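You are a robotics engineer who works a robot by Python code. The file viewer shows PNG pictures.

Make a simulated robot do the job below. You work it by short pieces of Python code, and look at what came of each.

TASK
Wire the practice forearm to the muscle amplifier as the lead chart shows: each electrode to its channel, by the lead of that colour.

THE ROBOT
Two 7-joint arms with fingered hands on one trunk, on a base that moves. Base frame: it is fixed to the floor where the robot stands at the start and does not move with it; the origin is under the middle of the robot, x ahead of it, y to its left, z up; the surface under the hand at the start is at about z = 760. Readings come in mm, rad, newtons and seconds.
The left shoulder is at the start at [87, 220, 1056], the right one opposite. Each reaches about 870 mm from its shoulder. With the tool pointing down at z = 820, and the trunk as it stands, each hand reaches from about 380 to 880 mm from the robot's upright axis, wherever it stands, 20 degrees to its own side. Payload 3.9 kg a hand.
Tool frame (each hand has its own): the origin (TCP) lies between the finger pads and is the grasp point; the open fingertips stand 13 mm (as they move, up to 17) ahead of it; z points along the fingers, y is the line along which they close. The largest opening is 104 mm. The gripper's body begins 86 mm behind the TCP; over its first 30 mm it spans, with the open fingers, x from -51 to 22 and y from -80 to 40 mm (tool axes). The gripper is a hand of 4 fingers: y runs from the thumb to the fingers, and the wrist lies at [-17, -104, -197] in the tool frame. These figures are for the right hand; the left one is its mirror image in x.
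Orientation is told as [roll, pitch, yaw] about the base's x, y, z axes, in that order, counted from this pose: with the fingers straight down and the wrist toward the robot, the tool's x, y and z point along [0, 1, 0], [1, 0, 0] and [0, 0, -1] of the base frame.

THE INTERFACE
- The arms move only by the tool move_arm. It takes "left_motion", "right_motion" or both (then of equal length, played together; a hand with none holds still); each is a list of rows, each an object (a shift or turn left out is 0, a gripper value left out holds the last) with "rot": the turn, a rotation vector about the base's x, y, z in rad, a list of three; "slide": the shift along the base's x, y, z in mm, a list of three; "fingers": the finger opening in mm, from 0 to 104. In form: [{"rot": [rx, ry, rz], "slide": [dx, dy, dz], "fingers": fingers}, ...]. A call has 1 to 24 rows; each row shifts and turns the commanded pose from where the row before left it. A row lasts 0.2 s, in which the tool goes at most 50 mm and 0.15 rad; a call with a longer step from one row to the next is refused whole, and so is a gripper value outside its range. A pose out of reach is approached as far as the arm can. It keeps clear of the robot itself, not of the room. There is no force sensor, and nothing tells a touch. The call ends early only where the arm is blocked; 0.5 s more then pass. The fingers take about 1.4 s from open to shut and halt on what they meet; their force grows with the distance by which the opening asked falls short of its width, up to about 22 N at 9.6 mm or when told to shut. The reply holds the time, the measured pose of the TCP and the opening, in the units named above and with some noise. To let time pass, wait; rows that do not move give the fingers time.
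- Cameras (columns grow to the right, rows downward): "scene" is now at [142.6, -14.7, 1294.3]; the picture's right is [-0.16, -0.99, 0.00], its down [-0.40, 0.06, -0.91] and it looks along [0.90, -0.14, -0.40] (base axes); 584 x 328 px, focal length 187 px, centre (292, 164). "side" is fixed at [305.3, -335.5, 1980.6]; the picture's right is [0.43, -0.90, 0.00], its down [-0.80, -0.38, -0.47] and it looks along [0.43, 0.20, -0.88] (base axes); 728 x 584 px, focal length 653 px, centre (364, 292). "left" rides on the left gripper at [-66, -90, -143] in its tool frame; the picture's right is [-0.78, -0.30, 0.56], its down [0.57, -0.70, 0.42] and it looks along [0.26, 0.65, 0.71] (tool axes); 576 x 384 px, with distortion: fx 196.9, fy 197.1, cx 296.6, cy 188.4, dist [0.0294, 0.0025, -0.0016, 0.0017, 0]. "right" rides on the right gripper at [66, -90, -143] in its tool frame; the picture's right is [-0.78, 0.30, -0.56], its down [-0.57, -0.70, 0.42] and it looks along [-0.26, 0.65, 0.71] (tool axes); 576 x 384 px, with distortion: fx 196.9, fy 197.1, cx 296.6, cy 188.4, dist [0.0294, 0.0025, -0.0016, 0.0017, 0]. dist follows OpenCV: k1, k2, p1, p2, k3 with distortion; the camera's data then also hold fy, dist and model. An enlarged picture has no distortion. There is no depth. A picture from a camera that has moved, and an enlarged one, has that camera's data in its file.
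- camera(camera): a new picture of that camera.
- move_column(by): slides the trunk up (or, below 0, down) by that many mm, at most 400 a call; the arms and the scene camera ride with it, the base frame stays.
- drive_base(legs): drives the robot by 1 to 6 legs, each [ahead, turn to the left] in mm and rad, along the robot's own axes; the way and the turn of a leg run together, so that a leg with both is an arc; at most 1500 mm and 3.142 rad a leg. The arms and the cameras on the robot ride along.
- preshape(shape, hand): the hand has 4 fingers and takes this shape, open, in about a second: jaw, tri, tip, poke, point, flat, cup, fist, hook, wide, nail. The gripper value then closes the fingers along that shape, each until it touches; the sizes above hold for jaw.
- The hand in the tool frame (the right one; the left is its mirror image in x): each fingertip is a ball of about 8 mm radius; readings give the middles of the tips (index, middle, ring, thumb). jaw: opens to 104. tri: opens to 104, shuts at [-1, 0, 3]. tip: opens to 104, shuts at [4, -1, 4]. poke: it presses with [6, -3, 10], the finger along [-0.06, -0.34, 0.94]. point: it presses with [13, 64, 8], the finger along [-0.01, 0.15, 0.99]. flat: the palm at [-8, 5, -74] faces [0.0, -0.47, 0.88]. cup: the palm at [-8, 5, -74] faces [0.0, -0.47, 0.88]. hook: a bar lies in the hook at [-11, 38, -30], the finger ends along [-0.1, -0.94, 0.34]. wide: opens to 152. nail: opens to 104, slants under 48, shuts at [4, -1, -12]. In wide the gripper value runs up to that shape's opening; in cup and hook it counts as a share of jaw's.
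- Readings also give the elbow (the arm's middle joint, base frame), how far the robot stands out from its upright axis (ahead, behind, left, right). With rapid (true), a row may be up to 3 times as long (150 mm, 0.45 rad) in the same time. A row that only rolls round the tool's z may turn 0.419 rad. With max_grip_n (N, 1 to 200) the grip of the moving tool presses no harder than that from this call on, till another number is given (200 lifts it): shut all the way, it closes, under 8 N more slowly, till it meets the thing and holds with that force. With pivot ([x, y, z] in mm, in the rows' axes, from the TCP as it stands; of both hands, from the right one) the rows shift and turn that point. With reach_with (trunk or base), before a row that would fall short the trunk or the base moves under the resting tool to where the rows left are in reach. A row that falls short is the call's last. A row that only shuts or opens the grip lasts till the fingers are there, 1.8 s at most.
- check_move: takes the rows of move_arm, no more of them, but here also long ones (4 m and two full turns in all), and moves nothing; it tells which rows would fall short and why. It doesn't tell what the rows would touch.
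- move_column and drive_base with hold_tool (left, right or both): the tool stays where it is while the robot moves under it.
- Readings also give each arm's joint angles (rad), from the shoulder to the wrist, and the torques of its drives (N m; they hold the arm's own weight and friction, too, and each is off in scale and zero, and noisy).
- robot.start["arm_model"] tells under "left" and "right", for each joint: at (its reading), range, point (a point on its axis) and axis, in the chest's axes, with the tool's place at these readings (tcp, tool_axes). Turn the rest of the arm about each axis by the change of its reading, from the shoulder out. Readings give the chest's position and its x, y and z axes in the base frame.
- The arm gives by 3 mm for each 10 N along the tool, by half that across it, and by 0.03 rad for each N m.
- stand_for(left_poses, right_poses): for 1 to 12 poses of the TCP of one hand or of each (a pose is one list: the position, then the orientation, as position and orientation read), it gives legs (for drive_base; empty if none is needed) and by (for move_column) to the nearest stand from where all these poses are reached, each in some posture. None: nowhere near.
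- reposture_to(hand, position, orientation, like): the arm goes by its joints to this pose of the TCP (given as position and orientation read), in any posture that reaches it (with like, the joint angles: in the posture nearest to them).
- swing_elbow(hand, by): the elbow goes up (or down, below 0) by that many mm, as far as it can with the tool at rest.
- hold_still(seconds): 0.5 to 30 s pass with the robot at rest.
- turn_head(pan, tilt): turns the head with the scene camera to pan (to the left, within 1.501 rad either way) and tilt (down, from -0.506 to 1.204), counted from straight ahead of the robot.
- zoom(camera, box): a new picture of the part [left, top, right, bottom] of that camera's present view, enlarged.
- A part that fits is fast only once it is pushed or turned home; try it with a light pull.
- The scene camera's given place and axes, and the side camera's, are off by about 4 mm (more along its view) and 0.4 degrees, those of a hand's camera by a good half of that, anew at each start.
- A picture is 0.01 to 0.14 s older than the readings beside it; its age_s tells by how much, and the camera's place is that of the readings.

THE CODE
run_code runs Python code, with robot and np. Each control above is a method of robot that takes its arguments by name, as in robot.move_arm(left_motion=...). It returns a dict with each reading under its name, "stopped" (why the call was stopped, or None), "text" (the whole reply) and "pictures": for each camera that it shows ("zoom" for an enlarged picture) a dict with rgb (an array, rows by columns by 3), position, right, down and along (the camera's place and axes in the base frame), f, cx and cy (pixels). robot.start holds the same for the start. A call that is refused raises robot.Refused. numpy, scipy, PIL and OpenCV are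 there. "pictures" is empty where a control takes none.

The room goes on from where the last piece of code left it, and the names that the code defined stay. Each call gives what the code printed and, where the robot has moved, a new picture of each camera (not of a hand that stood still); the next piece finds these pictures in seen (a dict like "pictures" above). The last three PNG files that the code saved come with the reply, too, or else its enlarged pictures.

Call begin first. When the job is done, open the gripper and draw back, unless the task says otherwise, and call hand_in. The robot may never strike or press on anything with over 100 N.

Request:
begin()

```text
The code runs in /workdir/runs/start0.
clock: 0.0
left_position: [545.1, 256.2, 1088.5]
left_orientation: [0.001, 0.0, 0.0]
left_grip_width: 103.6
left_shape: jaw
left_fingertips: [[-12.6, 58.9, 3.1], [10.7, 59.8, 4.0], [35.0, 59.8, -0.5], [-0.2, -60.4, 0.6]]
left_joint angles: [0.972, 1.164, -0.215, 2.063, 1.225, -1.864, 0.817]
left_joint torques: [17.75, 5.91, 7.03, -0.5, -0.55, 0.72, 0.12]
left_elbow: [262.4, 453.2, 1038.6]
right_position: [538.5, -279.5, 1038.2]
right_orientation: [-0.001, 0.001, 0.001]
right_grip_width: 103.7
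right_shape: jaw
right_fingertips: [[11.6, 58.8, 3.8], [-10.8, 60.6, 4.1], [-35.3, 58.8, -0.1], [-0.1, -59.9, 1.1]]
right_joint angles: [0.974, 1.567, -0.442, 1.803, -1.655, 1.442, -2.625]
right_joint torques: [16.13, 5.8, 10.5, -1.15, 0.43, -0.7, 0.04]
right_elbow: [183.6, -488.4, 1103.2]
trunk travel left (down, up): [-500.0, 440.0]
robot x, y, heading: [-2.9, -0.4, -0.001]
stands out: [623.0, 235.0, 531.0, 556.0]
chest position: [0.1, -0.6, 1047.2]
chest axes: [[1.0, 0.0, -0.0002], [0.0, 1.0, 0.0], [0.0002, 0.0, 1.0]]
head pan, tilt: [-0.155, 0.415]
at 0 s; pictures: scene, right, left, side
```

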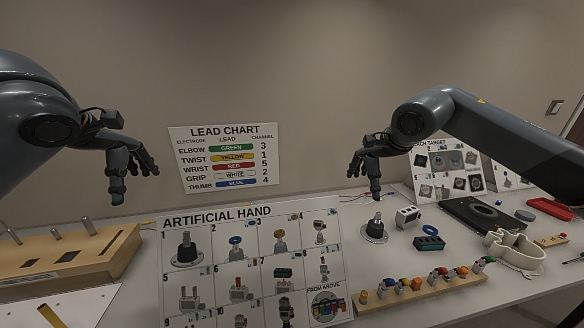

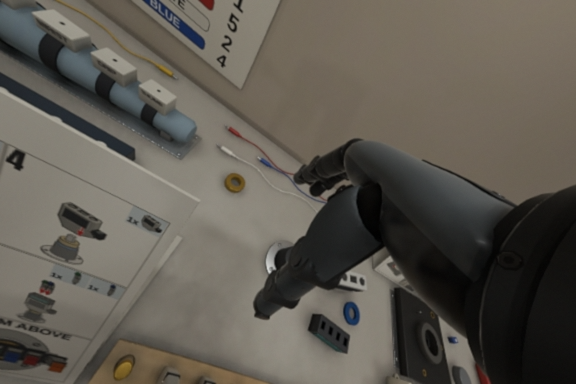

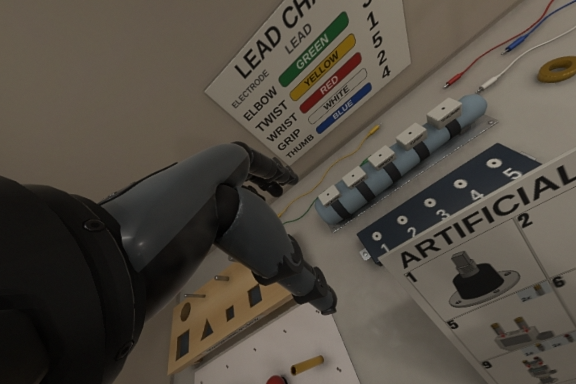

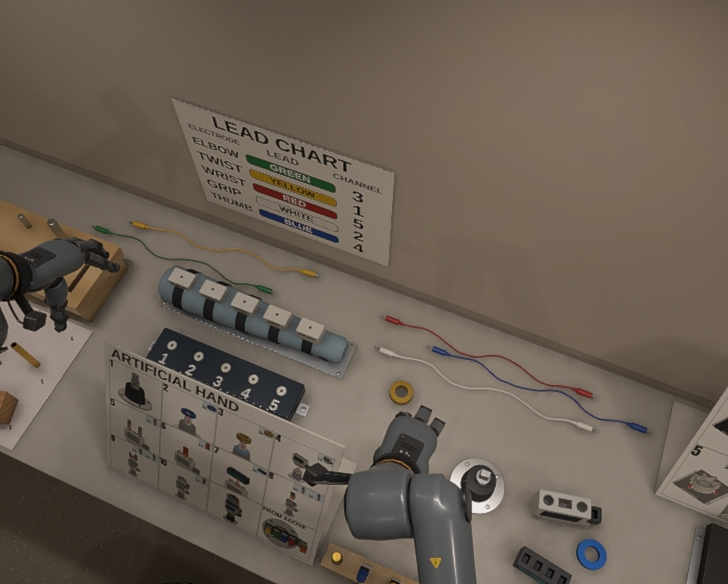

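```python
print(robot.start.keys())
print(robot.start['arm_model'])
for k,v in robot.start['pictures'].items():
    print(k,{a:(b if a!='rgb' else b.shape) for a,b in v.items()})
from PIL import Image
z=robot.zoom(camera='side',box=[140,250,370,434]); Image.fromarray(z['pictures']['zoom']['rgb']).save('a.png')
print({a:(b if a!='rgb' else b.shape) for a,b in z['pictures']['zoom'].items()})
z=robot.zoom(camera='side',box=[80,180,340,330]); Image.fromarray(z['pictures']['zoom']['rgb']).save('b.png')
z=robot.zoom(camera='side',box=[360,290,670,460]); Image.fromarray(z['pictures']['zoom']['rgb']).save('c.png')
```

```text
dict_keys(['stopped', 'text', 'clock', 'left_position', 'left_orientation', 'left_grip_width', 'left_shape', 'left_fingertips', 'left_joint angles', 'left_joint torques', 'left_elbow', 'right_position', 'right_orientation', 'right_grip_width', 'right_shape', 'right_fingertips', 'right_joint angles', 'right_joint torques', 'right_elbow', 'trunk travel left (down, up)', 'robot x, y, heading', 'stands out', 'chest position', 'chest axes', 'head pan, tilt', 'pictures', 'arm_model'])
{'left': {'at': [0.97145, 1.16466, -0.21502, 2.06368, 1.2254, -1.86331, 0.81594], 'range': [[-1.15192, 2.96706], [-0.40143, 2.56563], [-2.56563, 2.56563], [0.03491, 2.51327], [-2.86234, 2.86234], [-2.00713, 2.00713], [-3.00197, 3.00197]], 'point': [[69.8, 153.6, 0.1], [86.8, 220.4, 8.6], [133.3, 292.9, -2.2], [262.1, 451.7, -8.3], [324.0, 392.6, 65.6], [441.0, 273.1, 237.5], [474.1, 273.1, 193.5]], 'axis': [[0.0, -0.9553, -0.2955], [0.564, -0.244, 0.7889], [-0.5358, -0.8351, 0.1248], [0.4935, -0.4297, -0.7562], [-0.3501, 0.6978, -0.6249], [-0.582, -0.6848, -0.4386], [-0.6018, 0.0, 0.7986]], 'slides': [False, False, False, False, False, False, False], 'tcp': [545.4, 256.3, 40.9], 'tool_axes':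 [[0.0004, 1.0, 0.0003], [1.0, -0.0004, 0.0], [0.0, 0.0003, -1.0]]}, 'right': {'at': [0.9732, 1.56661, -0.44157, 1.8031, -1.65527, 1.44234, -2.62585], 'range': [[-1.15192, 2.96706], [-0.40143, 2.56563], [-2.56563, 2.56563], [0.03491, 2.51327], [-2.86234, 2.86234], [-2.00713, 2.00713], [-3.00197, 3.00197]], 'point': [[69.8, -153.5, 0.1], [86.8, -220.4, 8.7], [108.3, -303.8, 19.2], [183.6, -490.1, 57.3], [280.1, -462.8, 109.4], [433.4, -295.8, 187.8], [466.5, -295.8, 143.9]], 'axis': [[0.0, -0.9553, 0.2955], [-0.5625, -0.2443, -0.7899], [0.2476, -0.9613, 0.121], [-0.4728, -0.0108, 0.8811], [0.766, 0.4892, 0.417], [-0.3941, 0.8699, -0.2966], [0.6019, 0.0004, -0.7986]], 'slides': [False, False, False, False, False, False, False], 'tcp': [537.8, -278.9, -8.7], 'tool_axes': [[-0.0002, 1.0, 0.0003], [1.0, 0.0002, 0.0001], [0.0001, 0.0003, -1.0]]}}
scene {'position': array([ 142.6,  -14.7, 1294.3]), 'right': array([-0.1553, -0.9879,  0.    ]), 'down': array([-0.3996,  0.0628, -0.9146]), 'along': array([ 0.9035, -0.142 , -0.4045]), 'f': 186.6, 'cx': 292.0, 'cy': 164.0, 'age_s': 0.044, 'rgb': (328, 584, 3)}
right {'position': array([ 447.1, -213.6, 1181.9]), 'right': array([ 0.2954, -0.7763,  0.5568]), 'down': array([-0.7015, -0.5719, -0.4253]), 'along': array([ 0.6486, -0.2649, -0.7135]), 'f': 196.9, 'cx': 296.6, 'cy': 188.4, 'fy': 197.1, 'dist': array([ 0.0294,  0.0025, -0.0016,  0.0017,  0.    ]), 'model': 'radial', 'age_s': 0.045, 'rgb': (384, 576, 3)}
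left {'position': array([ 455.5,  187.9, 1231.8]), 'right': array([-0.2966, -0.7753, -0.5575]), 'down': array([-0.7011,  0.5732, -0.4242]), 'along': array([ 0.6485,  0.2651, -0.7136]), 'f': 196.9, 'cx': 296.6, 'cy': 188.4, 'fy': 197.1, 'dist': array([ 0.0294,  0.0025, -0.0016,  0.0017,  0.    ]), 'model': 'radial', 'age_s': 0.023, 'rgb': (384, 576, 3)}
side {'position': array([ 305.3, -335.5, 1980.6]), 'right': array([ 0.4296, -0.903 ,  0.    ]), 'down': array([-0.7965, -0.3789, -0.4712]), 'along': array([ 0.4255,  0.2024, -0.882 ]), 'f': 653.1, 'cx': 364.0, 'cy': 292.0, 'age_s': 0.068, 'rgb': (584, 728, 3)}
{'position': array([ 305.3, -335.5, 1980.6]), 'right': array([ 0.4296, -0.903 ,  0.    ]), 'down': array([-0.7965, -0.3789, -0.4712]), 'along': array([ 0.4255,  0.2024, -0.882 ]), 'f': 2067.3, 'cx': 709.0, 'cy': 133.7, 'age_s': 0.068, 'rgb': (584, 728, 3)}
at 0 s; pictures: a.png, b.png, c.png
```

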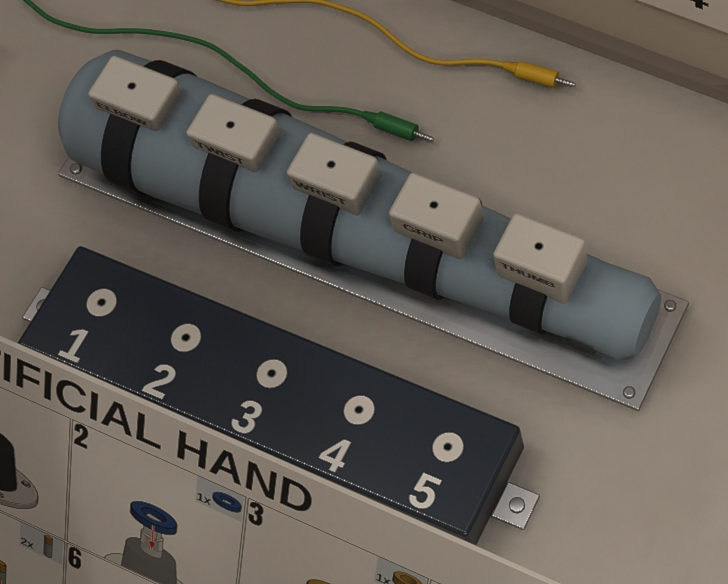

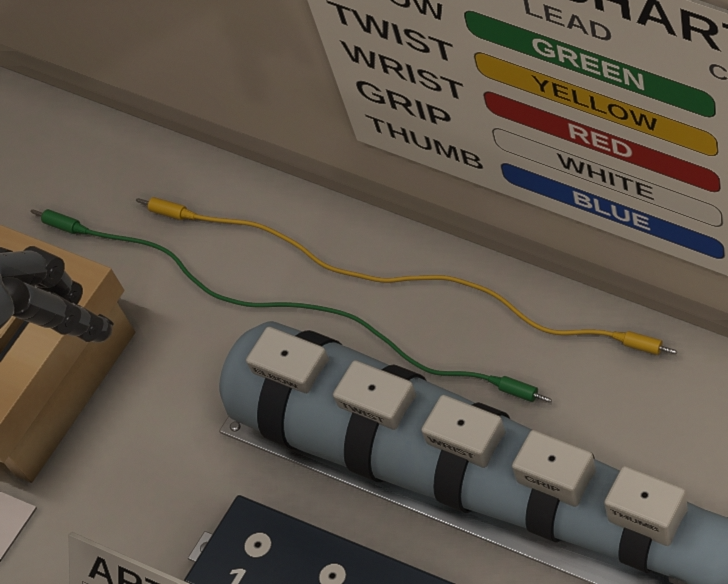

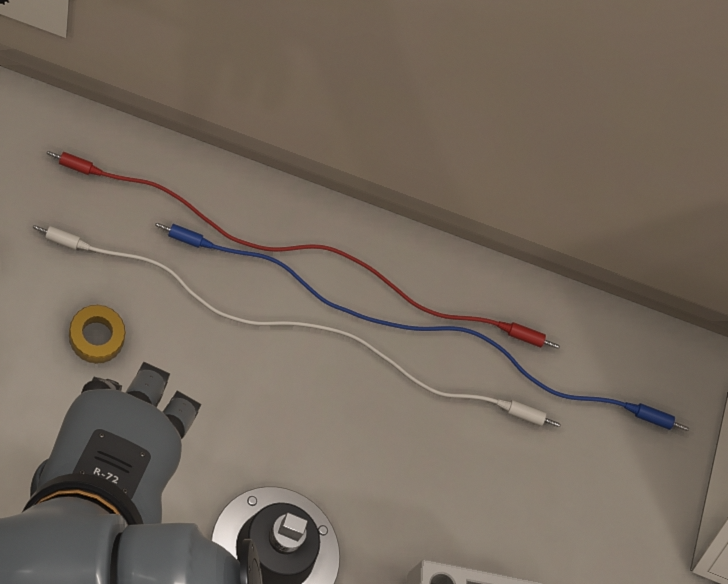

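```python
import cv2
def Z(cam,box,name=None):
    z=robot.zoom(camera=cam,box=[float(b) for b in box])['pictures']['zoom']
    if name: Image.fromarray(z['rgb']).save(name)
    return z
def ray(p,u,v):
    if 'dist' in p and p['dist'] is not None:
        K=np.array([[p['f'],0,p['cx']],[0,p.get('fy',p['f']),p['cy']],[0,0,1]])
        x,y=cv2.undistortPoints(np.array([[[u,v]]],float),K,np.array(p['dist'],float))[0,0]
    else:
        x=(u-p['cx'])/p['f']; y=(v-p['cy'])/p.get('fy',p['f'])
    d=x*np.array(p['right'])+y*np.array(p['down'])+np.array(p['along'])
    return np.array(p['position'],float),d/np.linalg.norm(d)
def onz(p,u,v,z):
    o,d=ray(p,u,v); return o+d*(z-o[2])/d[2]
def proj(p,X):
    d=np.array(X,float)-p['position']
    x=d@p['right']/(d@p['along']); y=d@p['down']/(d@p['along'])
    if 'dist' in p and p['dist'] is not None:
        k1,k2,p1,p2,k3=p['dist']; r2=x*x+y*y
        f=1+k1*r2+k2*r2*r2
        x,y=x*f+2*p1*x*y+p2*(r2+2*x*x), y*f+p1*(r2+2*y*y)+2*p2*x*y
    return np.array([p['cx']+p['f']*x,p['cy']+p.get('fy',p['f'])*y])
def tri(obs):
    A=np.zeros((3,3));b=np.zeros(3);R=[]
    for p,u,v in obs:
        o,d=ray(p,u,v);M=np.eye(3)-np.outer(d,d);A+=M;b+=M@o;R.append((o,M))
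    X=np.linalg.solve(A,b)
    return X,[round(float(np.linalg.norm(M@(X-o))),2) for o,M in R]
np.set_printoptions(precision=2,suppress=True)
S0=robot.start['pictures']
zl=Z('left',[300,70,540,280],'a.png')
zr=Z('right',[0,0,330,220],'b.png')
zs=Z('scene',[150,110,300,210],'c.png')
```

```text
at 0 s; pictures: a.png, b.png, c.png
```

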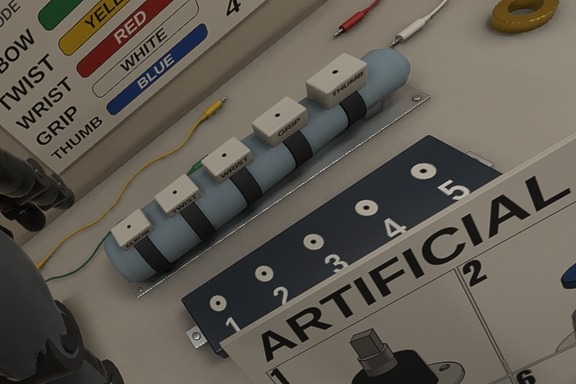

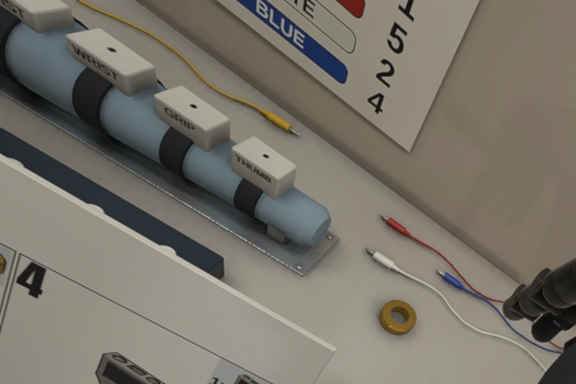

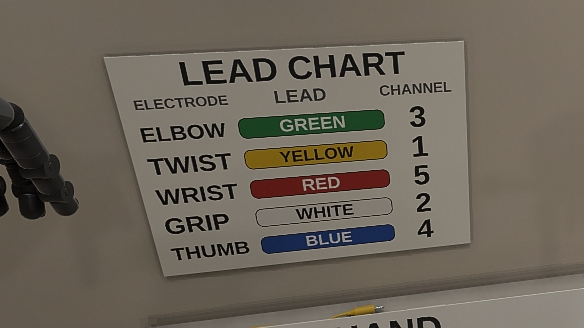

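```python
za=Z('side',[140,250,370,434]); zb=Z('side',[80,180,340,330]); zc=Z('side',[360,290,670,460])
el_s=[(131.5,86),(230,125),(331,164.5),(434,205),(539,246)]
el_l=[(132,227),(177,192),(226,157),(279,118),(336,75.5)]
el_r=[None,None,(111,49),(193,105),(266,156)]
for i in range(5):
    o=[(za,*el_s[i]),(zl,*el_l[i])]
    if el_r[i]: o.append((zr,*el_r[i]))
    print('el',i,tri(o))
ch_s=[(101.5,302),(185.5,337.5),(271.5,373),(359,410),(448,447)]
ch_l=[(218,302.5),(264.5,273.5),(313.5,242),(366.5,208),(423.5,171)]
for i in range(5): print('ch',i,tri([(za,*ch_s[i]),(zl,*ch_l[i])]))
print('yellow tip',tri([(za,574,84),(zl,226,98),(zr,299,135)]))
print('red tip',tri([(zc,47,153),(zl,333,37),(zr,381,216)]))
print('white tip',tri([(zc,33,227),(zl,390,46),(zr,367,250)]))
s=S0['side'];sc=S0['scene']
print('card TL',tri([(s,106,341),(sc,156,216),(S0['left'],379,257)]))
print('card TR',tri([(s,345,446),(sc,339,194),(S0['right'],200,202)]))
print('card BR',tri([(s,312,565),(sc,353,319)]))
print('card BL',onz(s,108,469,760))
print('chart BL',tri([(s,208,204),(sc,192,198),(S0['left'],288,166)]))
print('chart BR',tri([(s,388,266),(sc,280,183),(S0['right'],241,88)]))
print('chart TL',tri([(s,172,97),(sc,168,126),(S0['left'],205,91)]))
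for n,p,u,v in [('gL tip',zb,31,211),('gL back',zb,80,226),('yL tip',zb,136,201),('yL back',zb,185,214),('gR tip',zb,551,400),('gR back',zb,500,385),('yR tip',zb,676,352),('yR back',zb,625,340),
 ('rL tip',zc,47,153),('rL back',zc,92,168),('rR tip',zc,559,346),('rR back',zc,512,330),('wL tip',zc,33,227),('wL back',zc,79,244),('wR tip',zc,560,425),('wR back',zc,512,408),('bL tip',zc,155,225),('bL back',zc,201,241),('bR tip',zc,688,429),('bR back',zc,639,411),('ring',zc,97,330),('knob',zc,290,526)]:
    print(n,onz(p,u,v,765))
print('wall base',onz(zc,0,66,760),onz(zc,728,335,760))
```

```text
el 0 (array([720.56, 259.36, 858.35]), [2.44, 2.44])
el 1 (array([723.37, 189.62, 859.96]), [1.45, 1.45])
el 2 (array([724.57, 121.63, 861.1 ]), [3.02, 1.89, 2.04])
el 3 (array([728.68,  52.73, 859.38]), [2.89, 2.17, 2.22])
el 4 (array([733.36, -16.77, 856.68]), [2.22, 1.82, 1.91])
ch 0 (array([605.77, 224.9 , 799.91]), [0.25, 0.25])
ch 1 (array([608.17, 165.52, 798.88]), [0.29, 0.29])
ch 2 (array([611.39, 106.2 , 797.36]), [0.14, 0.14])
ch 3 (array([614.16,  46.3 , 796.42]), [0.19, 0.19])
ch 4 (array([617.04, -13.69, 796.28]), [0.5, 0.5])
yellow tip (array([886.02,  44.1 , 764.76]), [2.16, 0.58, 2.01])
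red tip (array([ 857.29, -109.22,  762.55]), [0.95, 1.13, 0.71])
white tip (array([ 786.82, -128.95,  764.15]), [0.36, 1.39, 1.07])
card TL (array([ 506.89,  217.42, 1029.94]), [3.13, 6.41, 3.43])
card TR (array([ 520.39, -200.11, 1029.51]), [2.03, 5.65, 4.89])
card BR (array([ 373.78, -202.88,  770.35]), [3.97, 3.97])
card BL [355.16 212.93 760.  ]
chart BL (array([922.86, 331.96, 814.55]), [4.51, 9.82, 11.13])
chart BR (array([933.95, -85.99, 837.72]), [5.61, 7.41, 2.45])
chart TL (array([ 917.61,  333.13, 1133.46]), [4.53, 10.53, 6.55])
gL tip [780.77 564.77 765.  ]
gL back [785.8  521.03 765.  ]
yL tip [824.65 494.83 765.  ]
yL back [831.08 452.36 765.  ]
gR tip [809.39 107.81 765.  ]
gR back [804.07 148.87 765.  ]
yR tip [886.72  41.83 765.  ]
yR back [879.33  81.94 765.  ]
rL tip [ 855.53 -110.47  765.  ]
rL back [ 859.2  -152.23  765.  ]
rR tip [ 876.26 -567.16  765.  ]
rR back [ 873.01 -528.04  765.  ]
wL tip [ 786.12 -129.25  765.  ]
wL back [ 788.73 -171.43  765.  ]
wR tip [ 811.76 -586.3   765.  ]
wR back [ 808.72 -547.28  765.  ]
bL tip [ 832.9  -223.23  765.  ]
bL back [ 836.1  -264.56  765.  ]
bR tip [ 852.85 -680.31  765.  ]
bR back [ 850.51 -640.89  765.  ]
ring [ 724.83 -216.57  765.  ]
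knob [ 642.68 -417.94  765.  ]
wall base [919.51 -33.84 760.  ] [ 948.43 -692.62  760.  ]
at 0 s; pictures: 008_zoom.png, 009_zoom.png, 010_zoom.png
```

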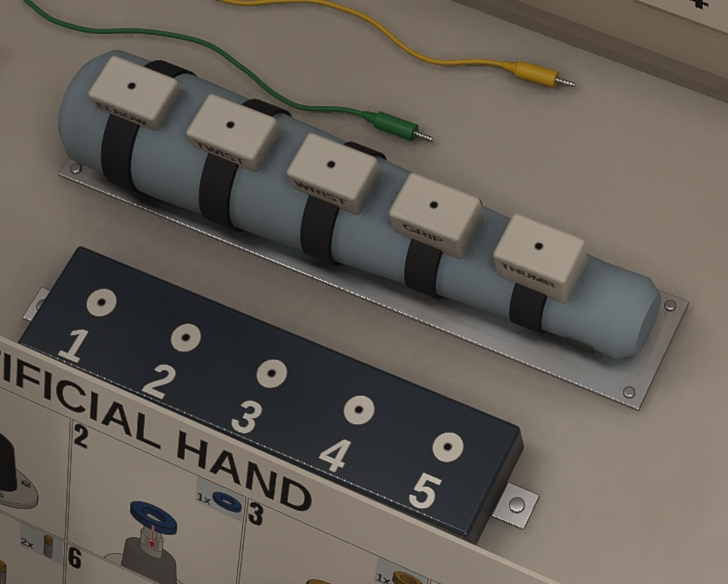

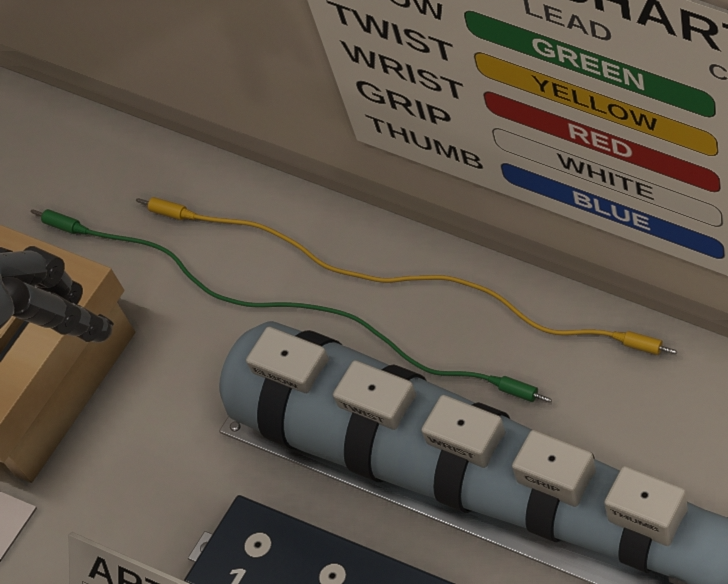

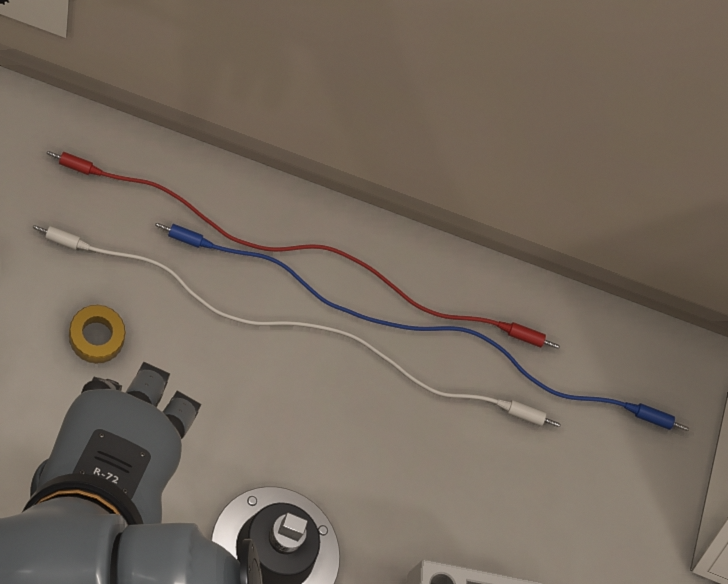

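```python
import time,datetime
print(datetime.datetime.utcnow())
print('edge',onz(s,0,451,760),onz(s,290,583,760))
r=robot.turn_head(pan=0.0,tilt=1.2)
Image.fromarray(r['pictures']['scene']['rgb']).resize((1168,656),Image.LANCZOS).save('a.png')
print({a:(b if a!='rgb' else b.shape) for a,b in r['pictures']['scene'].items()})
pd=r['pictures']['scene']
print(robot.stand_for(left_poses=[[885,65,770,0,0,0]])['text'])
print(robot.stand_for(right_poses=[[857,-135,770,0,0,0]])['text'])
```

```text
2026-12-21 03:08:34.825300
edge [295.69 415.73 760.  ] [ 329.81 -183.6   760.  ]
Traceback (most recent call last):
  File "code4", line 5, in <module>
    Image.fromarray(r['pictures']['scene']['rgb']).resize((1168,656),Image.LANCZOS).save('a.png')
                    ~~~~~~~~~~~~~^^^^^^^^^
KeyError: 'scene'
at 2 s; pictures: scene, side
```

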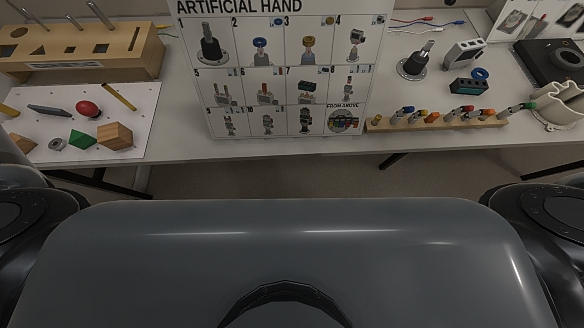

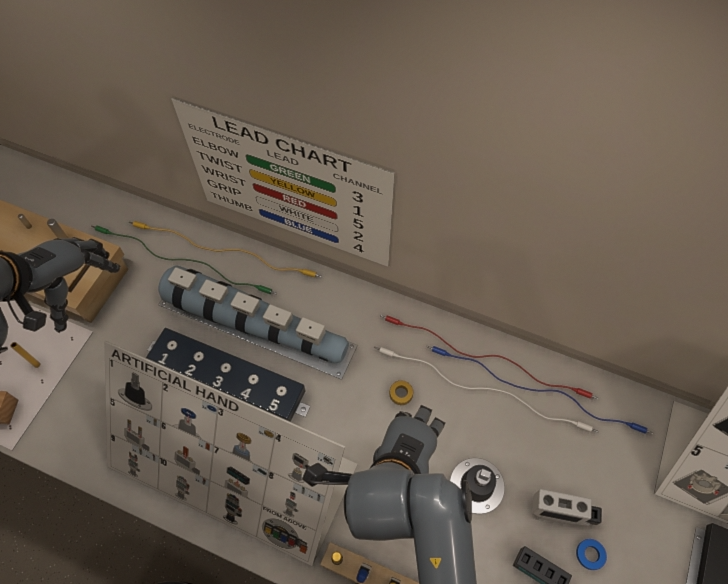

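```python
print(robot.stand_for(left_poses=[[885,65,770,0,0,0]])['text'])
print(robot.stand_for(right_poses=[[857,-135,770,0,0,0]])['text'])
r=robot.move_column(by=300)
print(r['text'])
r=robot.turn_head(pan=0.0,tilt=0.9)
print(r['text'])
```

```text
legs: [[225.0, 0.0]]
by: 0.0
legs: [[225.0, 0.0]]
by: 0.0
clock: 5.8
left_position: [546.3, 256.3, 1387.9]
left_orientation: [0.001, 0.0, 0.0]
left_grip_width: 103.6
left_shape: jaw
left_fingertips: [[-12.6, 58.9, 3.1], [10.7, 59.8, 4.0], [35.0, 59.8, -0.5], [-0.2, -60.4, 0.6]]
left_joint angles: [0.969, 1.162, -0.215, 2.065, 1.223, -1.864, 0.815]
left_joint torques: [18.58, 5.73, 7.03, -1.43, -0.44, 0.66, 0.09]
left_elbow: [264.1, 450.3, 1340.2]
right_position: [538.6, -278.6, 1338.5]
right_orientation: [-0.001, 0.003, 0.001]
right_grip_width: 103.7
right_shape: jaw
right_fingertips: [[11.6, 58.8, 3.8], [-10.8, 60.6, 4.1], [-34.8, 59.5, 0.4], [-0.1, -59.9, 1.1]]
right_joint angles: [0.967, 1.562, -0.435, 1.803, -1.66, 1.445, -2.625]
right_joint torques: [15.56, 6.36, 10.97, -1.28, 0.56, -0.76, 0.09]
right_elbow: [183.2, -489.5, 1403.7]
trunk travel left (down, up): [-800.0, 140.0]
robot x, y, heading: [-2.9, -0.4, -0.001]
stands out: [624.0, 235.0, 531.0, 556.0]
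chest position: [0.1, -1.0, 1347.2]
chest axes: [[1.0, 0.0, -0.0005], [0.0, 1.0, 0.0], [0.0005, 0.0, 1.0]]
head pan, tilt: [-0.002, 1.201]
clock: 7.0
left_position: [545.4, 255.9, 1388.2]
left_orientation: [0.001, 0.0, 0.0]
left_grip_width: 103.6
left_shape: jaw
left_fingertips: [[-12.6, 58.9, 3.1], [10.7, 59.8, 4.0], [35.0, 59.8, -0.5], [-0.2, -60.4, 0.6]]
left_joint angles: [0.97, 1.162, -0.215, 2.065, 1.223, -1.864, 0.815]
left_joint torques: [18.13, 5.95, 6.81, -1.49, -0.62, 0.72, 0.11]
left_elbow: [262.7, 451.3, 1339.9]
right_position: [538.1, -278.7, 1339.0]
right_orientation: [-0.001, 0.001, 0.001]
right_grip_width: 103.7
right_shape: jaw
right_fingertips: [[11.6, 58.8, 3.8], [-10.8, 60.6, 4.1], [-34.8, 59.5, 0.4], [-0.1, -59.9, 1.1]]
right_joint angles: [0.967, 1.562, -0.435, 1.803, -1.658, 1.445, -2.625]
right_joint torques: [16.5, 5.45, 10.95, -1.4, 0.39, -0.75, 0.03]
right_elbow: [183.2, -489.5, 1403.7]
trunk travel left (down, up): [-800.0, 140.0]
robot x, y, heading: [-2.9, -0.4, -0.001]
stands out: [623.0, 235.0, 531.0, 556.0]
chest position: [-0.3, -0.9, 1347.2]
chest axes: [[1.0, 0.0, -0.0002], [0.0, 1.0, 0.0], [0.0002, 0.0, 1.0]]
head pan, tilt: [-0.002, 0.901]
at 7 s; pictures: scene, right, left, side
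```

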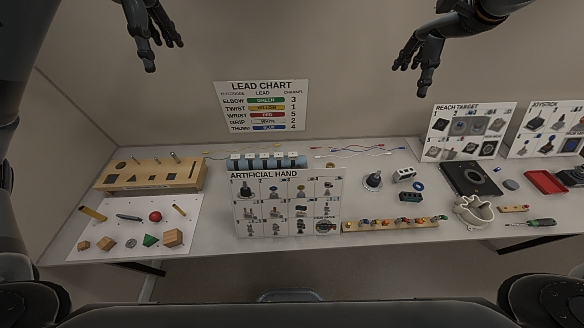

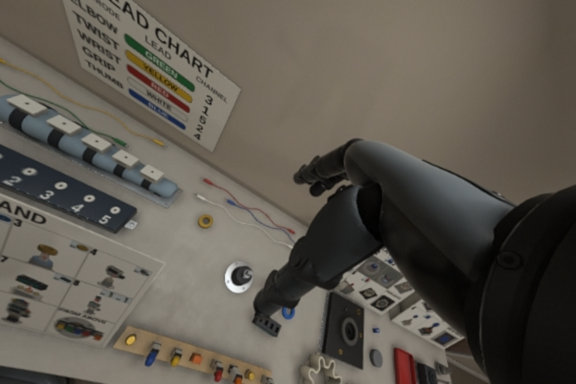

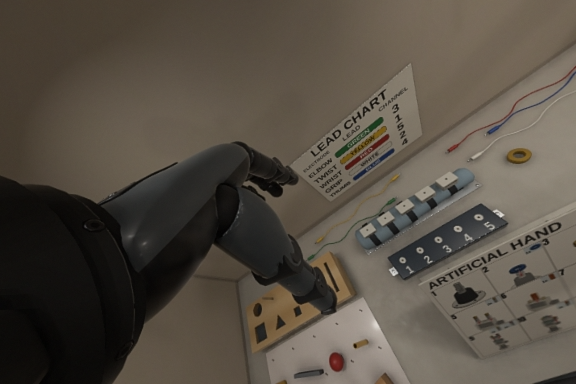

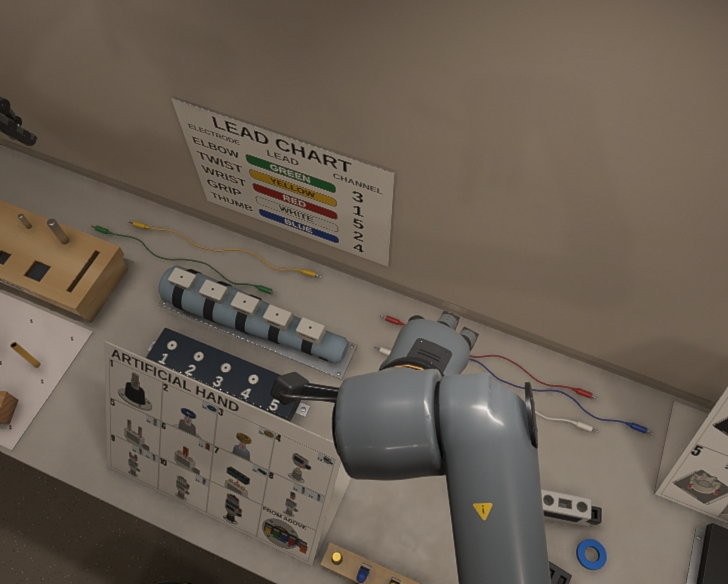

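```python
from scipy.spatial.transform import Rotation as Rot
P1=seen.copy()
robot.turn_head(pan=-0.55,tilt=0.45)
def tips(r,h): return np.array(r[h+'_fingertips'])
ims=[]
for sh in ['tri','tip','nail']:
    r=robot.preshape(shape=sh,hand='right'); print(sh,'open',r['right_fingertips'])
    for w in [48,30,22,12,0]:
        r=robot.move_arm(right_motion=[{'fingers':w}])
        print(sh,w,r['right_grip_width'],r['right_fingertips'])
        if w==12:
            p=robot.camera(camera='scene')['pictures']['scene']
            u,v=proj(p,np.array(r['right_position'])+[-30,0,60])
            z1=Z('scene',[u-80,v-55,u+80,v+55])
            z2=Z('right',[200,100,440,340])
            a=Image.fromarray(z1['rgb']);b=Image.fromarray(z2['rgb'])
            im=Image.new('RGB',(a.width+b.width,max(a.height,b.height)));im.paste(a,(0,0));im.paste(b,(a.width,0));im.save(sh+'.png')
```

```text
tri open [[11.6, 58.8, 3.8], [-10.8, 60.6, 4.1], [-29.3, -7.8, -49.1], [-0.1, -59.9, 1.1]]
tri 48 47.3 [[10.1, 31.1, 3.4], [-11.5, 31.2, 4.4], [-29.6, -7.1, -54.6], [0.0, -31.5, 3.3]]
tri 30 27.4 [[9.2, 22.1, 4.9], [-11.3, 21.7, 4.3], [-29.6, -7.1, -54.6], [-0.4, -23.2, 3.2]]
tri 22 23.8 [[8.4, 18.8, 3.2], [-11.1, 17.9, 3.5], [-29.8, -6.8, -55.1], [1.2, -15.7, 2.2]]
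tri 12 10.7 [[8.1, 14.1, 3.6], [-11.4, 13.8, 3.5], [-30.6, -6.6, -55.3], [-0.1, -14.4, 2.8]]
tri 0 0.0 [[6.7, 4.7, 4.0], [-11.4, 4.6, 3.6], [-29.1, -7.2, -54.6], [-0.2, -5.8, 2.7]]
tip open [[11.9, 54.6, 4.6], [-10.5, -4.7, -43.0], [-30.5, -7.0, -54.0], [-1.5, -54.4, 3.6]]
tip 48 45.6 [[9.8, 30.2, 4.4], [-10.2, -3.7, -46.5], [-30.5, -7.0, -54.0], [0.0, -31.7, 2.8]]
tip 30 27.7 [[9.7, 21.4, 3.2], [-11.2, -3.6, -46.6], [-30.5, -7.0, -54.0], [0.0, -22.7, 2.3]]
tip 22 22.0 [[7.7, 15.6, 3.9], [-11.7, -4.1, -47.6], [-30.5, -7.0, -54.0], [0.7, -18.4, 2.4]]
tip 12 12.6 [[6.4, 6.1, 1.6], [-10.7, -3.5, -48.5], [-29.5, -6.9, -55.2], [0.7, -9.7, 0.2]]
tip 0 0.0 [[7.3, 1.3, 4.1], [-10.7, -3.5, -48.5], [-29.5, -6.9, -55.2], [-3.2, -3.6, 2.0]]
nail open [[11.3, 52.8, 4.7], [-11.6, -3.8, -46.0], [-30.3, -7.0, -54.4], [0.1, -59.1, 1.9]]
nail 48 48.5 [[9.9, 29.8, -11.4], [-11.6, -3.8, -46.0], [-30.3, -7.0, -54.4], [1.0, -32.3, -12.3]]
nail 30 29.1 [[8.9, 19.9, -11.9], [-11.5, -3.3, -47.1], [-30.1, -7.1, -55.2], [1.1, -22.7, -13.3]]
nail 22 22.0 [[9.3, 17.7, -11.5], [-11.5, -3.4, -46.0], [-29.2, -7.2, -54.7], [0.4, -19.3, -14.2]]
nail 12 12.0 [[8.2, 11.9, -12.1], [-11.5, -3.4, -46.0], [-29.2, -7.2, -54.7], [0.9, -15.4, -13.9]]
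nail 0 0.1 [[7.7, 2.9, -11.9], [-10.7, -3.2, -47.3], [-30.4, -6.8, -54.9], [-0.2, -6.6, -14.7]]
at 31 s; pictures: scene, right, side, tri.png, tip.png, nail.png
```

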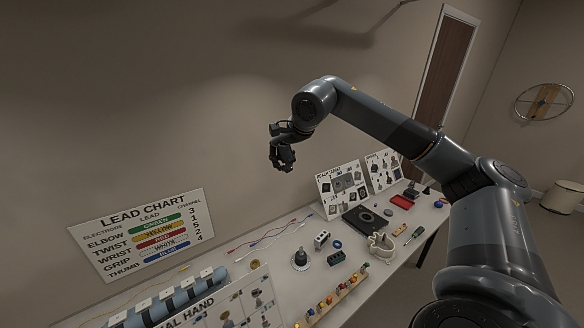

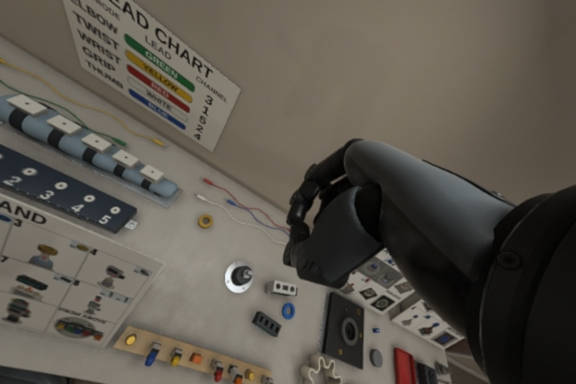

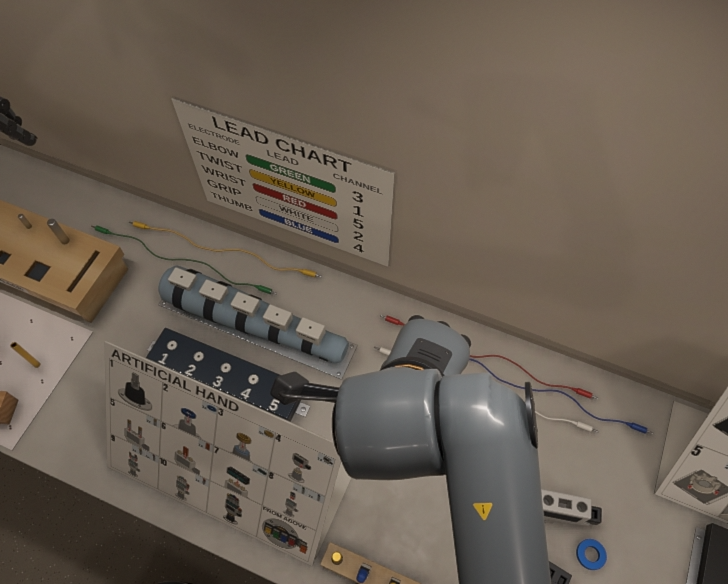

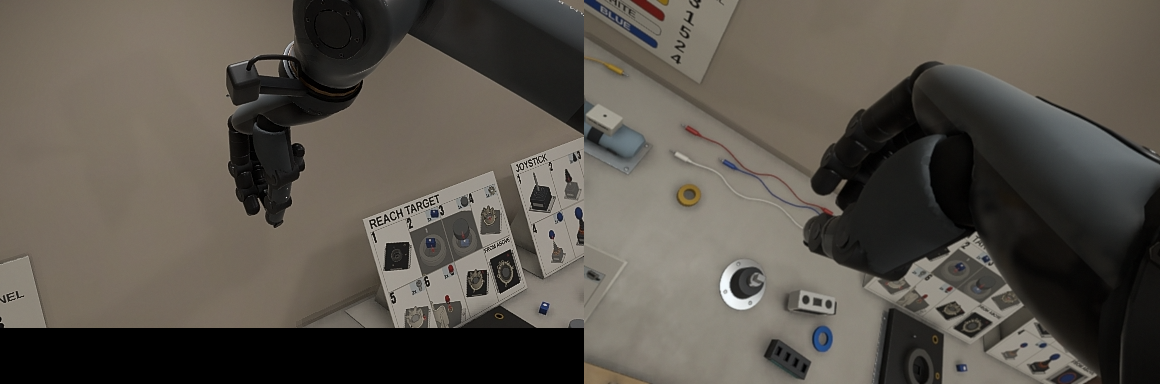

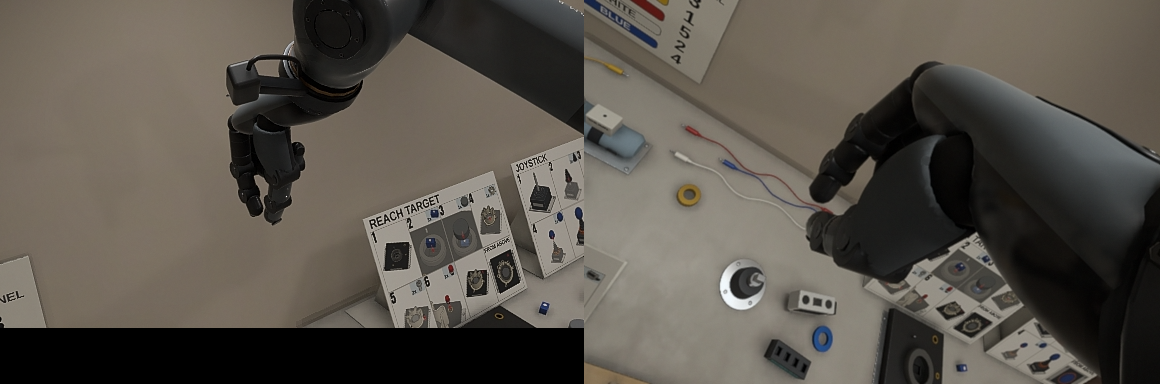

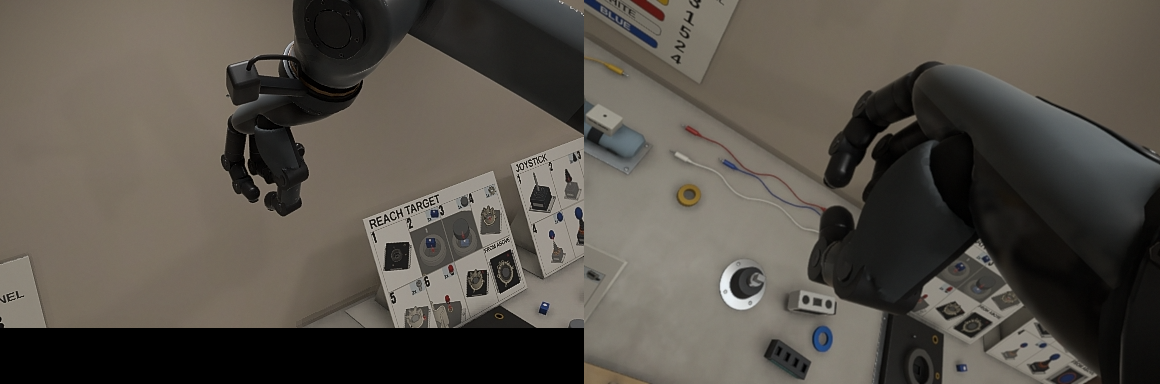

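```python
lib = r'''
import numpy as np, cv2
from PIL import Image, ImageDraw
from scipy.spatial.transform import Rotation as Rot
R0=np.array([[0,1,0],[1,0,0],[0,0,-1.]]).T
def rpy2R(o): return Rot.from_euler('xyz',o).as_matrix()@R0
def R2rpy(R): return Rot.from_matrix(R@R0.T).as_euler('xyz')
def rv(v): return Rot.from_rotvec(v).as_matrix()
def Rx(d): return rv([np.radians(d),0,0])
def Ry(d): return rv([0,np.radians(d),0])
def Rz(d): return rv([0,0,np.radians(d)])
def unit(v): v=np.array(v,float); return v/np.linalg.norm(v)
AM=robot.start['arm_model']
def rod(a,t):
    K=np.array([[0,-a[2],a[1]],[a[2],0,-a[0]],[-a[1],a[0],0]])
    return np.eye(3)+np.sin(t)*K+(1-np.cos(t))*K@K
MD={h:dict(at=np.array(AM[h]['at']),rng=np.array(AM[h]['range']),pt=np.array(AM[h]['point']),ax=np.array([unit(a) for a in AM[h]['axis']]),tcp=np.array(AM[h]['tcp']),R=Rot.from_matrix(np.array(AM[h]['tool_axes']).T).as_matrix()) for h in ('left','right')}
def fk(h,q):
    m=MD[h];R=np.eye(3);t=np.zeros(3);P=[];A=[]
    for i in range(7):
        P.append(R@m['pt'][i]+t);A.append(R@m['ax'][i])
        Ri=rod(m['ax'][i],q[i]-m['at'][i])
        t=t+R@(m['pt'][i]-Ri@m['pt'][i]);R=R@Ri
    return R@m['tcp']+t,R@m['R'],np.array(P),np.array(A)
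ST={}
def upd(r):
    for k,v in r.items():
        if k not in('pictures','text'): ST[k]=v
    if r.get('stopped'): print('STOPPED:',r['stopped'])
    return r
def pose(h): return np.array(ST[h+'_position'],float),rpy2R(ST[h+'_orientation'])
def chest(): return np.array(ST['chest position'],float),np.array(ST['chest axes'],float).T
def joints(h): return np.array(ST[h+'_joint angles'])
def show(h):
    print(h,ST[h+'_position'],np.degrees(ST[h+'_orientation']).round(1),'w',ST[h+'_grip_width'],'q',ST[h+'_joint angles'],'elb',ST[h+'_elbow'],'chest',ST['chest position'])
def ik(h,p,R,q0,ch=None,it=60):
    cp,cR=ch if ch else chest()
    p=cR.T@(np.array(p,float)-cp);R=cR.T@R;q=np.array(q0,float).copy();m=MD[h]
    for k in range(it):
        x,Rq,P,A=fk(h,q)
        e=np.r_[(p-x)/200,Rot.from_matrix(R@Rq.T).as_rotvec()]
        if np.linalg.norm(e)<1e-4: break
        J=np.r_[np.cross(A,x-P).T/200,A.T]
        dq=J.T@np.linalg.solve(J@J.T+0.003*np.eye(6),e)
        n=np.abs(dq).max()
        if n>0.4:dq*=0.4/n
        q=np.clip(q+dq,m['rng'][:,0]+0.03,m['rng'][:,1]-0.03)
    return q,np.linalg.norm(e)
def rows_to(p0,Ra,p1,Rb,step=40,astep=0.12,n=None):
    d=np.array(p1,float)-p0;w=Rot.from_matrix(Rb@Ra.T).as_rotvec()
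    if n is None: n=int(max(1,np.ceil(np.linalg.norm(d)/step),np.ceil(np.linalg.norm(w)/astep)))
    return [{'slide':[float(x) for x in d/n],'rot':[float(x) for x in w/n]} for _ in range(n)]
def play(h,rows,**kw):
    r=None
    for i in range(0,len(rows),24):
        r=upd(robot.move_arm(**{h+'_motion':rows[i:i+24]},**kw))
        if r.get('stopped'): break
    return r
def goto(h,p=None,R=None,step=40,astep=0.12,**kw):
    p0,Ra=pose(h)
    return play(h,rows_to(p0,Ra,p0 if p is None else p,Ra if R is None else R,step,astep),**kw)
def shift(h,d,step=40,**kw):
    return play(h,rows_to(np.zeros(3),np.eye(3),d,np.eye(3),step),**kw)
def grip(h,w,**kw): return upd(robot.move_arm(**{h+'_motion':[{'fingers':float(w)}]},**kw))
def cam(c): return robot.camera(camera=c)['pictures'][c]
def chk(h,p,R):
    p0,Ra=pose(h)
    rows=rows_to(p0,Ra,p,R,40,0.12)
    if len(rows)>24: rows=rows_to(p0,Ra,p,R,n=24)
    return robot.check_move(**{h+'_motion':rows})
def look(c,X,half,name=None):
    p=cam(c);u,v=proj(p,X);H,W=p['rgb'].shape[:2]
    hw=half;hh=half*H/W
    u=min(max(u,hw),W-hw);v=min(max(v,hh),H-hh)
    return Z(c,[u-hw,v-hh,u+hw,v+hh],name)
def mosaic(ims,name,cols=2,scale=1,gamma=1.0):
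    ims=[Image.fromarray(i['rgb'] if isinstance(i,dict) else i) if not isinstance(i,Image.Image) else i for i in ims]
    W=max(i.width for i in ims);H=max(i.height for i in ims);n=len(ims);rws=(n+cols-1)//cols
    im=Image.new('RGB',(W*min(cols,n),H*rws))
    for k,i in enumerate(ims): im.paste(i,((k%cols)*W,(k//cols)*H))
    if gamma!=1: im=Image.fromarray((255*(np.array(im)/255.)**gamma).astype(np.uint8))
    if scale!=1: im=im.resize((int(im.width*scale),int(im.height*scale)),Image.LANCZOS)
    im.save(name)
'''
exec(lib)
upd(robot.hold_still(seconds=0.5))
for h in('left','right'):
    x,R,P,A=fk(h,joints(h));cp,cR=chest()
    print(cR@x+cp,pose(h)[0],cR@P[3]+cp,ST[h+'_elbow'])
    print(P,A)
    print('wrist pts in tool',(P[4:]-x)@R, A[4:]@R)
print(chk('right',[480,-30,1400],Rz(90)@Ry(-60)@R0))
```

```text
[ 545.22  255.57 1387.  ] [ 545.4  255.9 1388.3] [ 262.13  450.39 1338.12] [262.7, 451.3, 1339.9]
[[ 69.8  153.6    0.1 ]
 [ 86.78 220.41   8.58]
 [133.38 292.81  -2.43]
 [262.43 451.39  -9.03]
 [324.44 392.35  64.84]
 [441.59 273.07 236.78]
 [474.58 273.14 192.7 ]] [[ 0.   -0.96 -0.3 ]
 [ 0.57 -0.24  0.79]
 [-0.54 -0.83  0.13]
 [ 0.49 -0.43 -0.76]
 [-0.35  0.7  -0.63]
 [-0.58 -0.69 -0.44]
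 [-0.6  -0.    0.8 ]]
wrist pts in tool [[ 135.9  -221.09  -24.19]
 [  16.82 -104.41 -196.59]
 [  16.82  -71.31 -152.59]] [[ 0.7  -0.35  0.63]
 [-0.69 -0.58  0.44]
 [-0.   -0.6  -0.8 ]]
[ 537.61 -279.24 1338.33] [ 539.2 -279.4 1338.1] [ 184.06 -491.02 1403.37] [183.2, -489.5, 1403.7]
[[  69.8  -153.5     0.1 ]
 [  86.75 -220.42    8.63]
 [ 108.5  -303.8    18.8 ]
 [ 184.35 -490.02   56.2 ]
 [ 280.71 -462.64  108.53]
 [ 433.48 -295.52  187.69]
 [ 466.59 -295.43  143.79]] [[ 0.   -0.96  0.3 ]
 [-0.57 -0.24 -0.79]
 [ 0.25 -0.96  0.12]
 [-0.47 -0.02  0.88]
 [ 0.76  0.49  0.42]
 [-0.4   0.87 -0.3 ]
 [ 0.6   0.   -0.8 ]]
wrist pts in tool [[-184.   -257.3  -117.74]
 [ -16.82 -104.38 -196.52]
 [ -16.84  -71.29 -152.61]] [[ 0.49  0.76 -0.42]
 [ 0.87 -0.39  0.3 ]
 [ 0.    0.6   0.8 ]]
{'stopped': None, 'text': 'right hand would fall short: row 7, 8, 9, 10, 11, 12, 13, 14, 15, 16 (row 7: joint 7 at its end (1 is at the shoulder); short by 19.0 mm and 0.122 rad; another posture of the arm reaches the last pose; with reach_with the robot looks for a place from which the rows are in reach)\nright fingertips at the last pose, as now bent (base frame): [[472.0, -39.0, 1408.0], [490.0, -78.0, 1425.0], [509.0, -86.0, 1426.0], [480.0, -44.0, 1403.0]]', 'right hand would fall short': 'row 7, 8, 9, 10, 11, 12, 13, 14, 15, 16 (row 7: joint 7 at its end (1 is at the shoulder); short by 19.0 mm and 0.122 rad; another posture of the arm reaches the last pose; with reach_with the robot looks for a place from which the rows are in reach)', 'right fingertips at the last pose, as now bent (base frame)': [[472.0, -39.0, 1408.0], [490.0, -78.0, 1425.0], [509.0, -86.0, 1426.0], [480.0, -44.0, 1403.0]], 'pictures': {}}
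at 32 s; pictures: scene, side
```

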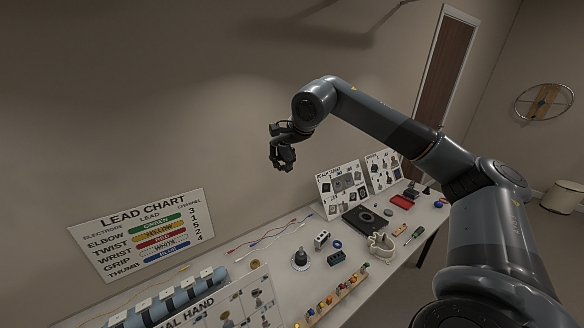

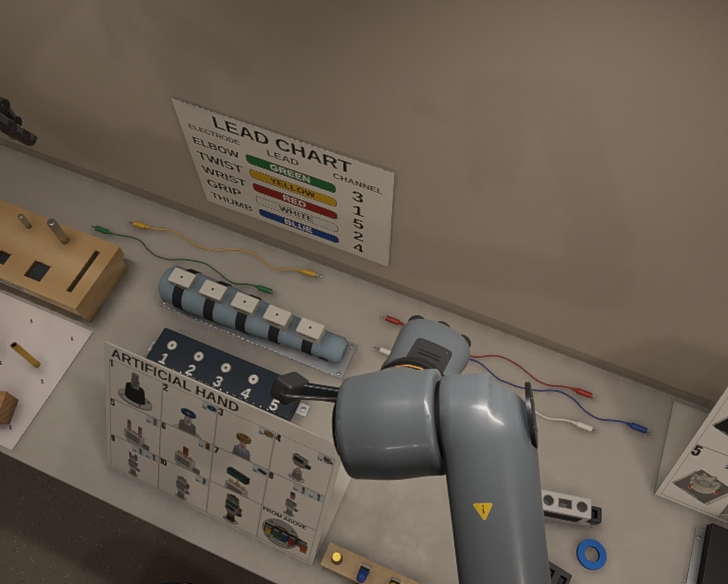

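```python
for p,R in [([560,-40,1380],Rx(90)@R0),([560,-40,1380],Rx(60)@R0),([560,-40,1330],Rz(30)@Rx(70)@R0)]:
    print(chk('right',p,R)['text'])
rng=np.random.default_rng(0)
def iks(h,p,R,n=30,ch=None):
    out=[];m=MD[h]
    for k in range(n):
        q0=rng.uniform(m['rng'][:,0]*0.8+m['rng'][:,1]*0.2,m['rng'][:,0]*0.2+m['rng'][:,1]*0.8)
        q,e=ik(h,p,R,q0,ch)
        if e<2e-3: out.append(q)
    return out
for q in iks('right',[560,-40,1380],Rx(90)@R0): print(q,fk('right',q)[2][3])
```

```text
every row is in reach
right fingertips at the last pose, as now bent (base frame): [[561.0, -52.0, 1387.0], [556.0, -93.0, 1369.0], [553.0, -101.0, 1350.0], [554.0, -54.0, 1379.0]]
every row is in reach
right fingertips at the last pose, as now bent (base frame): [[561.0, -47.0, 1393.0], [556.0, -91.0, 1398.0], [553.0, -108.0, 1385.0], [554.0, -52.0, 1387.0]]
every row is in reach
right fingertips at the last pose, as now bent (base frame): [[565.0, -46.0, 1341.0], [583.0, -87.0, 1338.0], [587.0, -101.0, 1323.0], [561.0, -53.0, 1334.0]]
[ 1.31  1.54 -1.15  2.23  2.55  0.09  0.8 ] [ 208.54 -476.96   74.37]
[ 0.6  -0.37  0.54  1.94 -2.28  1.52 -2.5 ] [ 235.57 -114.87 -218.33]
[ 0.47  0.09  0.22  1.9  -1.97  1.19 -2.27] [ 232.61 -240.73 -243.87]
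[ 0.71  1.3  -0.77  2.11  0.04  0.02  2.94] [ 212.72 -478.21  -38.1 ]
[ 0.51 -0.14  0.36  1.92 -2.11  1.36 -2.37] [ 234.36 -178.74 -239.67]
[ 0.47  0.06  0.23  1.9  -1.99  1.21 -2.28] [ 232.84 -233.63 -244.17]
[ 0.51  0.91 -0.29  1.89 -1.37  0.49 -2.18] [ 222.44 -432.42 -138.73]
[ 1.5   1.53 -1.39  1.99 -2.38 -0.18 -0.52] [ 215.31 -468.91   93.16]
[-0.75  2.54  0.64  1.79 -1.68 -0.62 -0.86] [ 204.45 -391.48  188.27]
[ 0.56 -0.37  0.26  2.21  0.73 -1.53  0.98] [ 228.78 -109.21 -220.06]
[ 0.45  0.47 -0.    1.88 -1.72  0.87 -2.16] [ 228.35 -342.44 -216.31]
[ 0.53 -0.2   0.4   1.92 -2.16  1.4  -2.4 ] [ 234.75 -162.09 -235.88]
[ 0.44  0.43  0.02  1.88 -1.75  0.91 -2.17] [ 228.91 -331.42 -221.64]
[ 0.56 -0.37  0.26  2.21  0.73 -1.53  0.98] [ 228.78 -109.21 -220.06]
[ 0.45  0.36  0.06  1.89 -1.8   0.97 -2.19] [ 229.79 -312.66 -229.27]
[ 0.49 -0.17  0.15  2.22  0.84 -1.39  1.1 ] [ 227.05 -164.75 -241.25]
[ 0.41  0.43 -0.09  2.24  1.07 -0.92  1.4 ] [ 220.07 -330.25 -227.81]
[ 0.63  1.24 -0.61  2.23  0.84 -0.16  2.13] [ 209.88 -475.2   -58.78]
[ 0.5   0.87 -0.26  1.89 -1.41  0.53 -2.16] [ 222.98 -426.13 -147.12]
[ 0.51 -0.12  0.34  1.91 -2.1   1.34 -2.36] [ 234.23 -184.14 -240.65]
[ 0.45  0.01  0.07  2.23  0.93 -1.25  1.2 ] [ 225.21 -216.26 -248.89]
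[ 0.56 -0.37  0.26  2.21  0.73 -1.53  0.98] [ 228.78 -109.21 -220.06]
[ 0.42  0.57 -0.14  2.24  1.1  -0.81  1.47] [ 218.16 -364.16 -209.88]
[ 0.6  -0.37  0.54  1.94 -2.28  1.52 -2.5 ] [ 235.57 -114.87 -218.34]
[ 0.45  0.27  0.11  1.89 -1.85  1.04 -2.21] [ 230.72 -291.23 -235.94]
[ 0.45  0.47 -0.    1.88 -1.73  0.88 -2.16] [ 228.38 -341.93 -216.57]
[ 1.31  1.52 -1.13  2.07 -2.83 -0.08 -0.09] [ 212.95 -475.12   73.33]
[ 1.31  1.52 -1.13  2.07 -2.83 -0.08 -0.09] [ 212.95 -475.12   73.33]
at 35 s; pictures: scene, side
```

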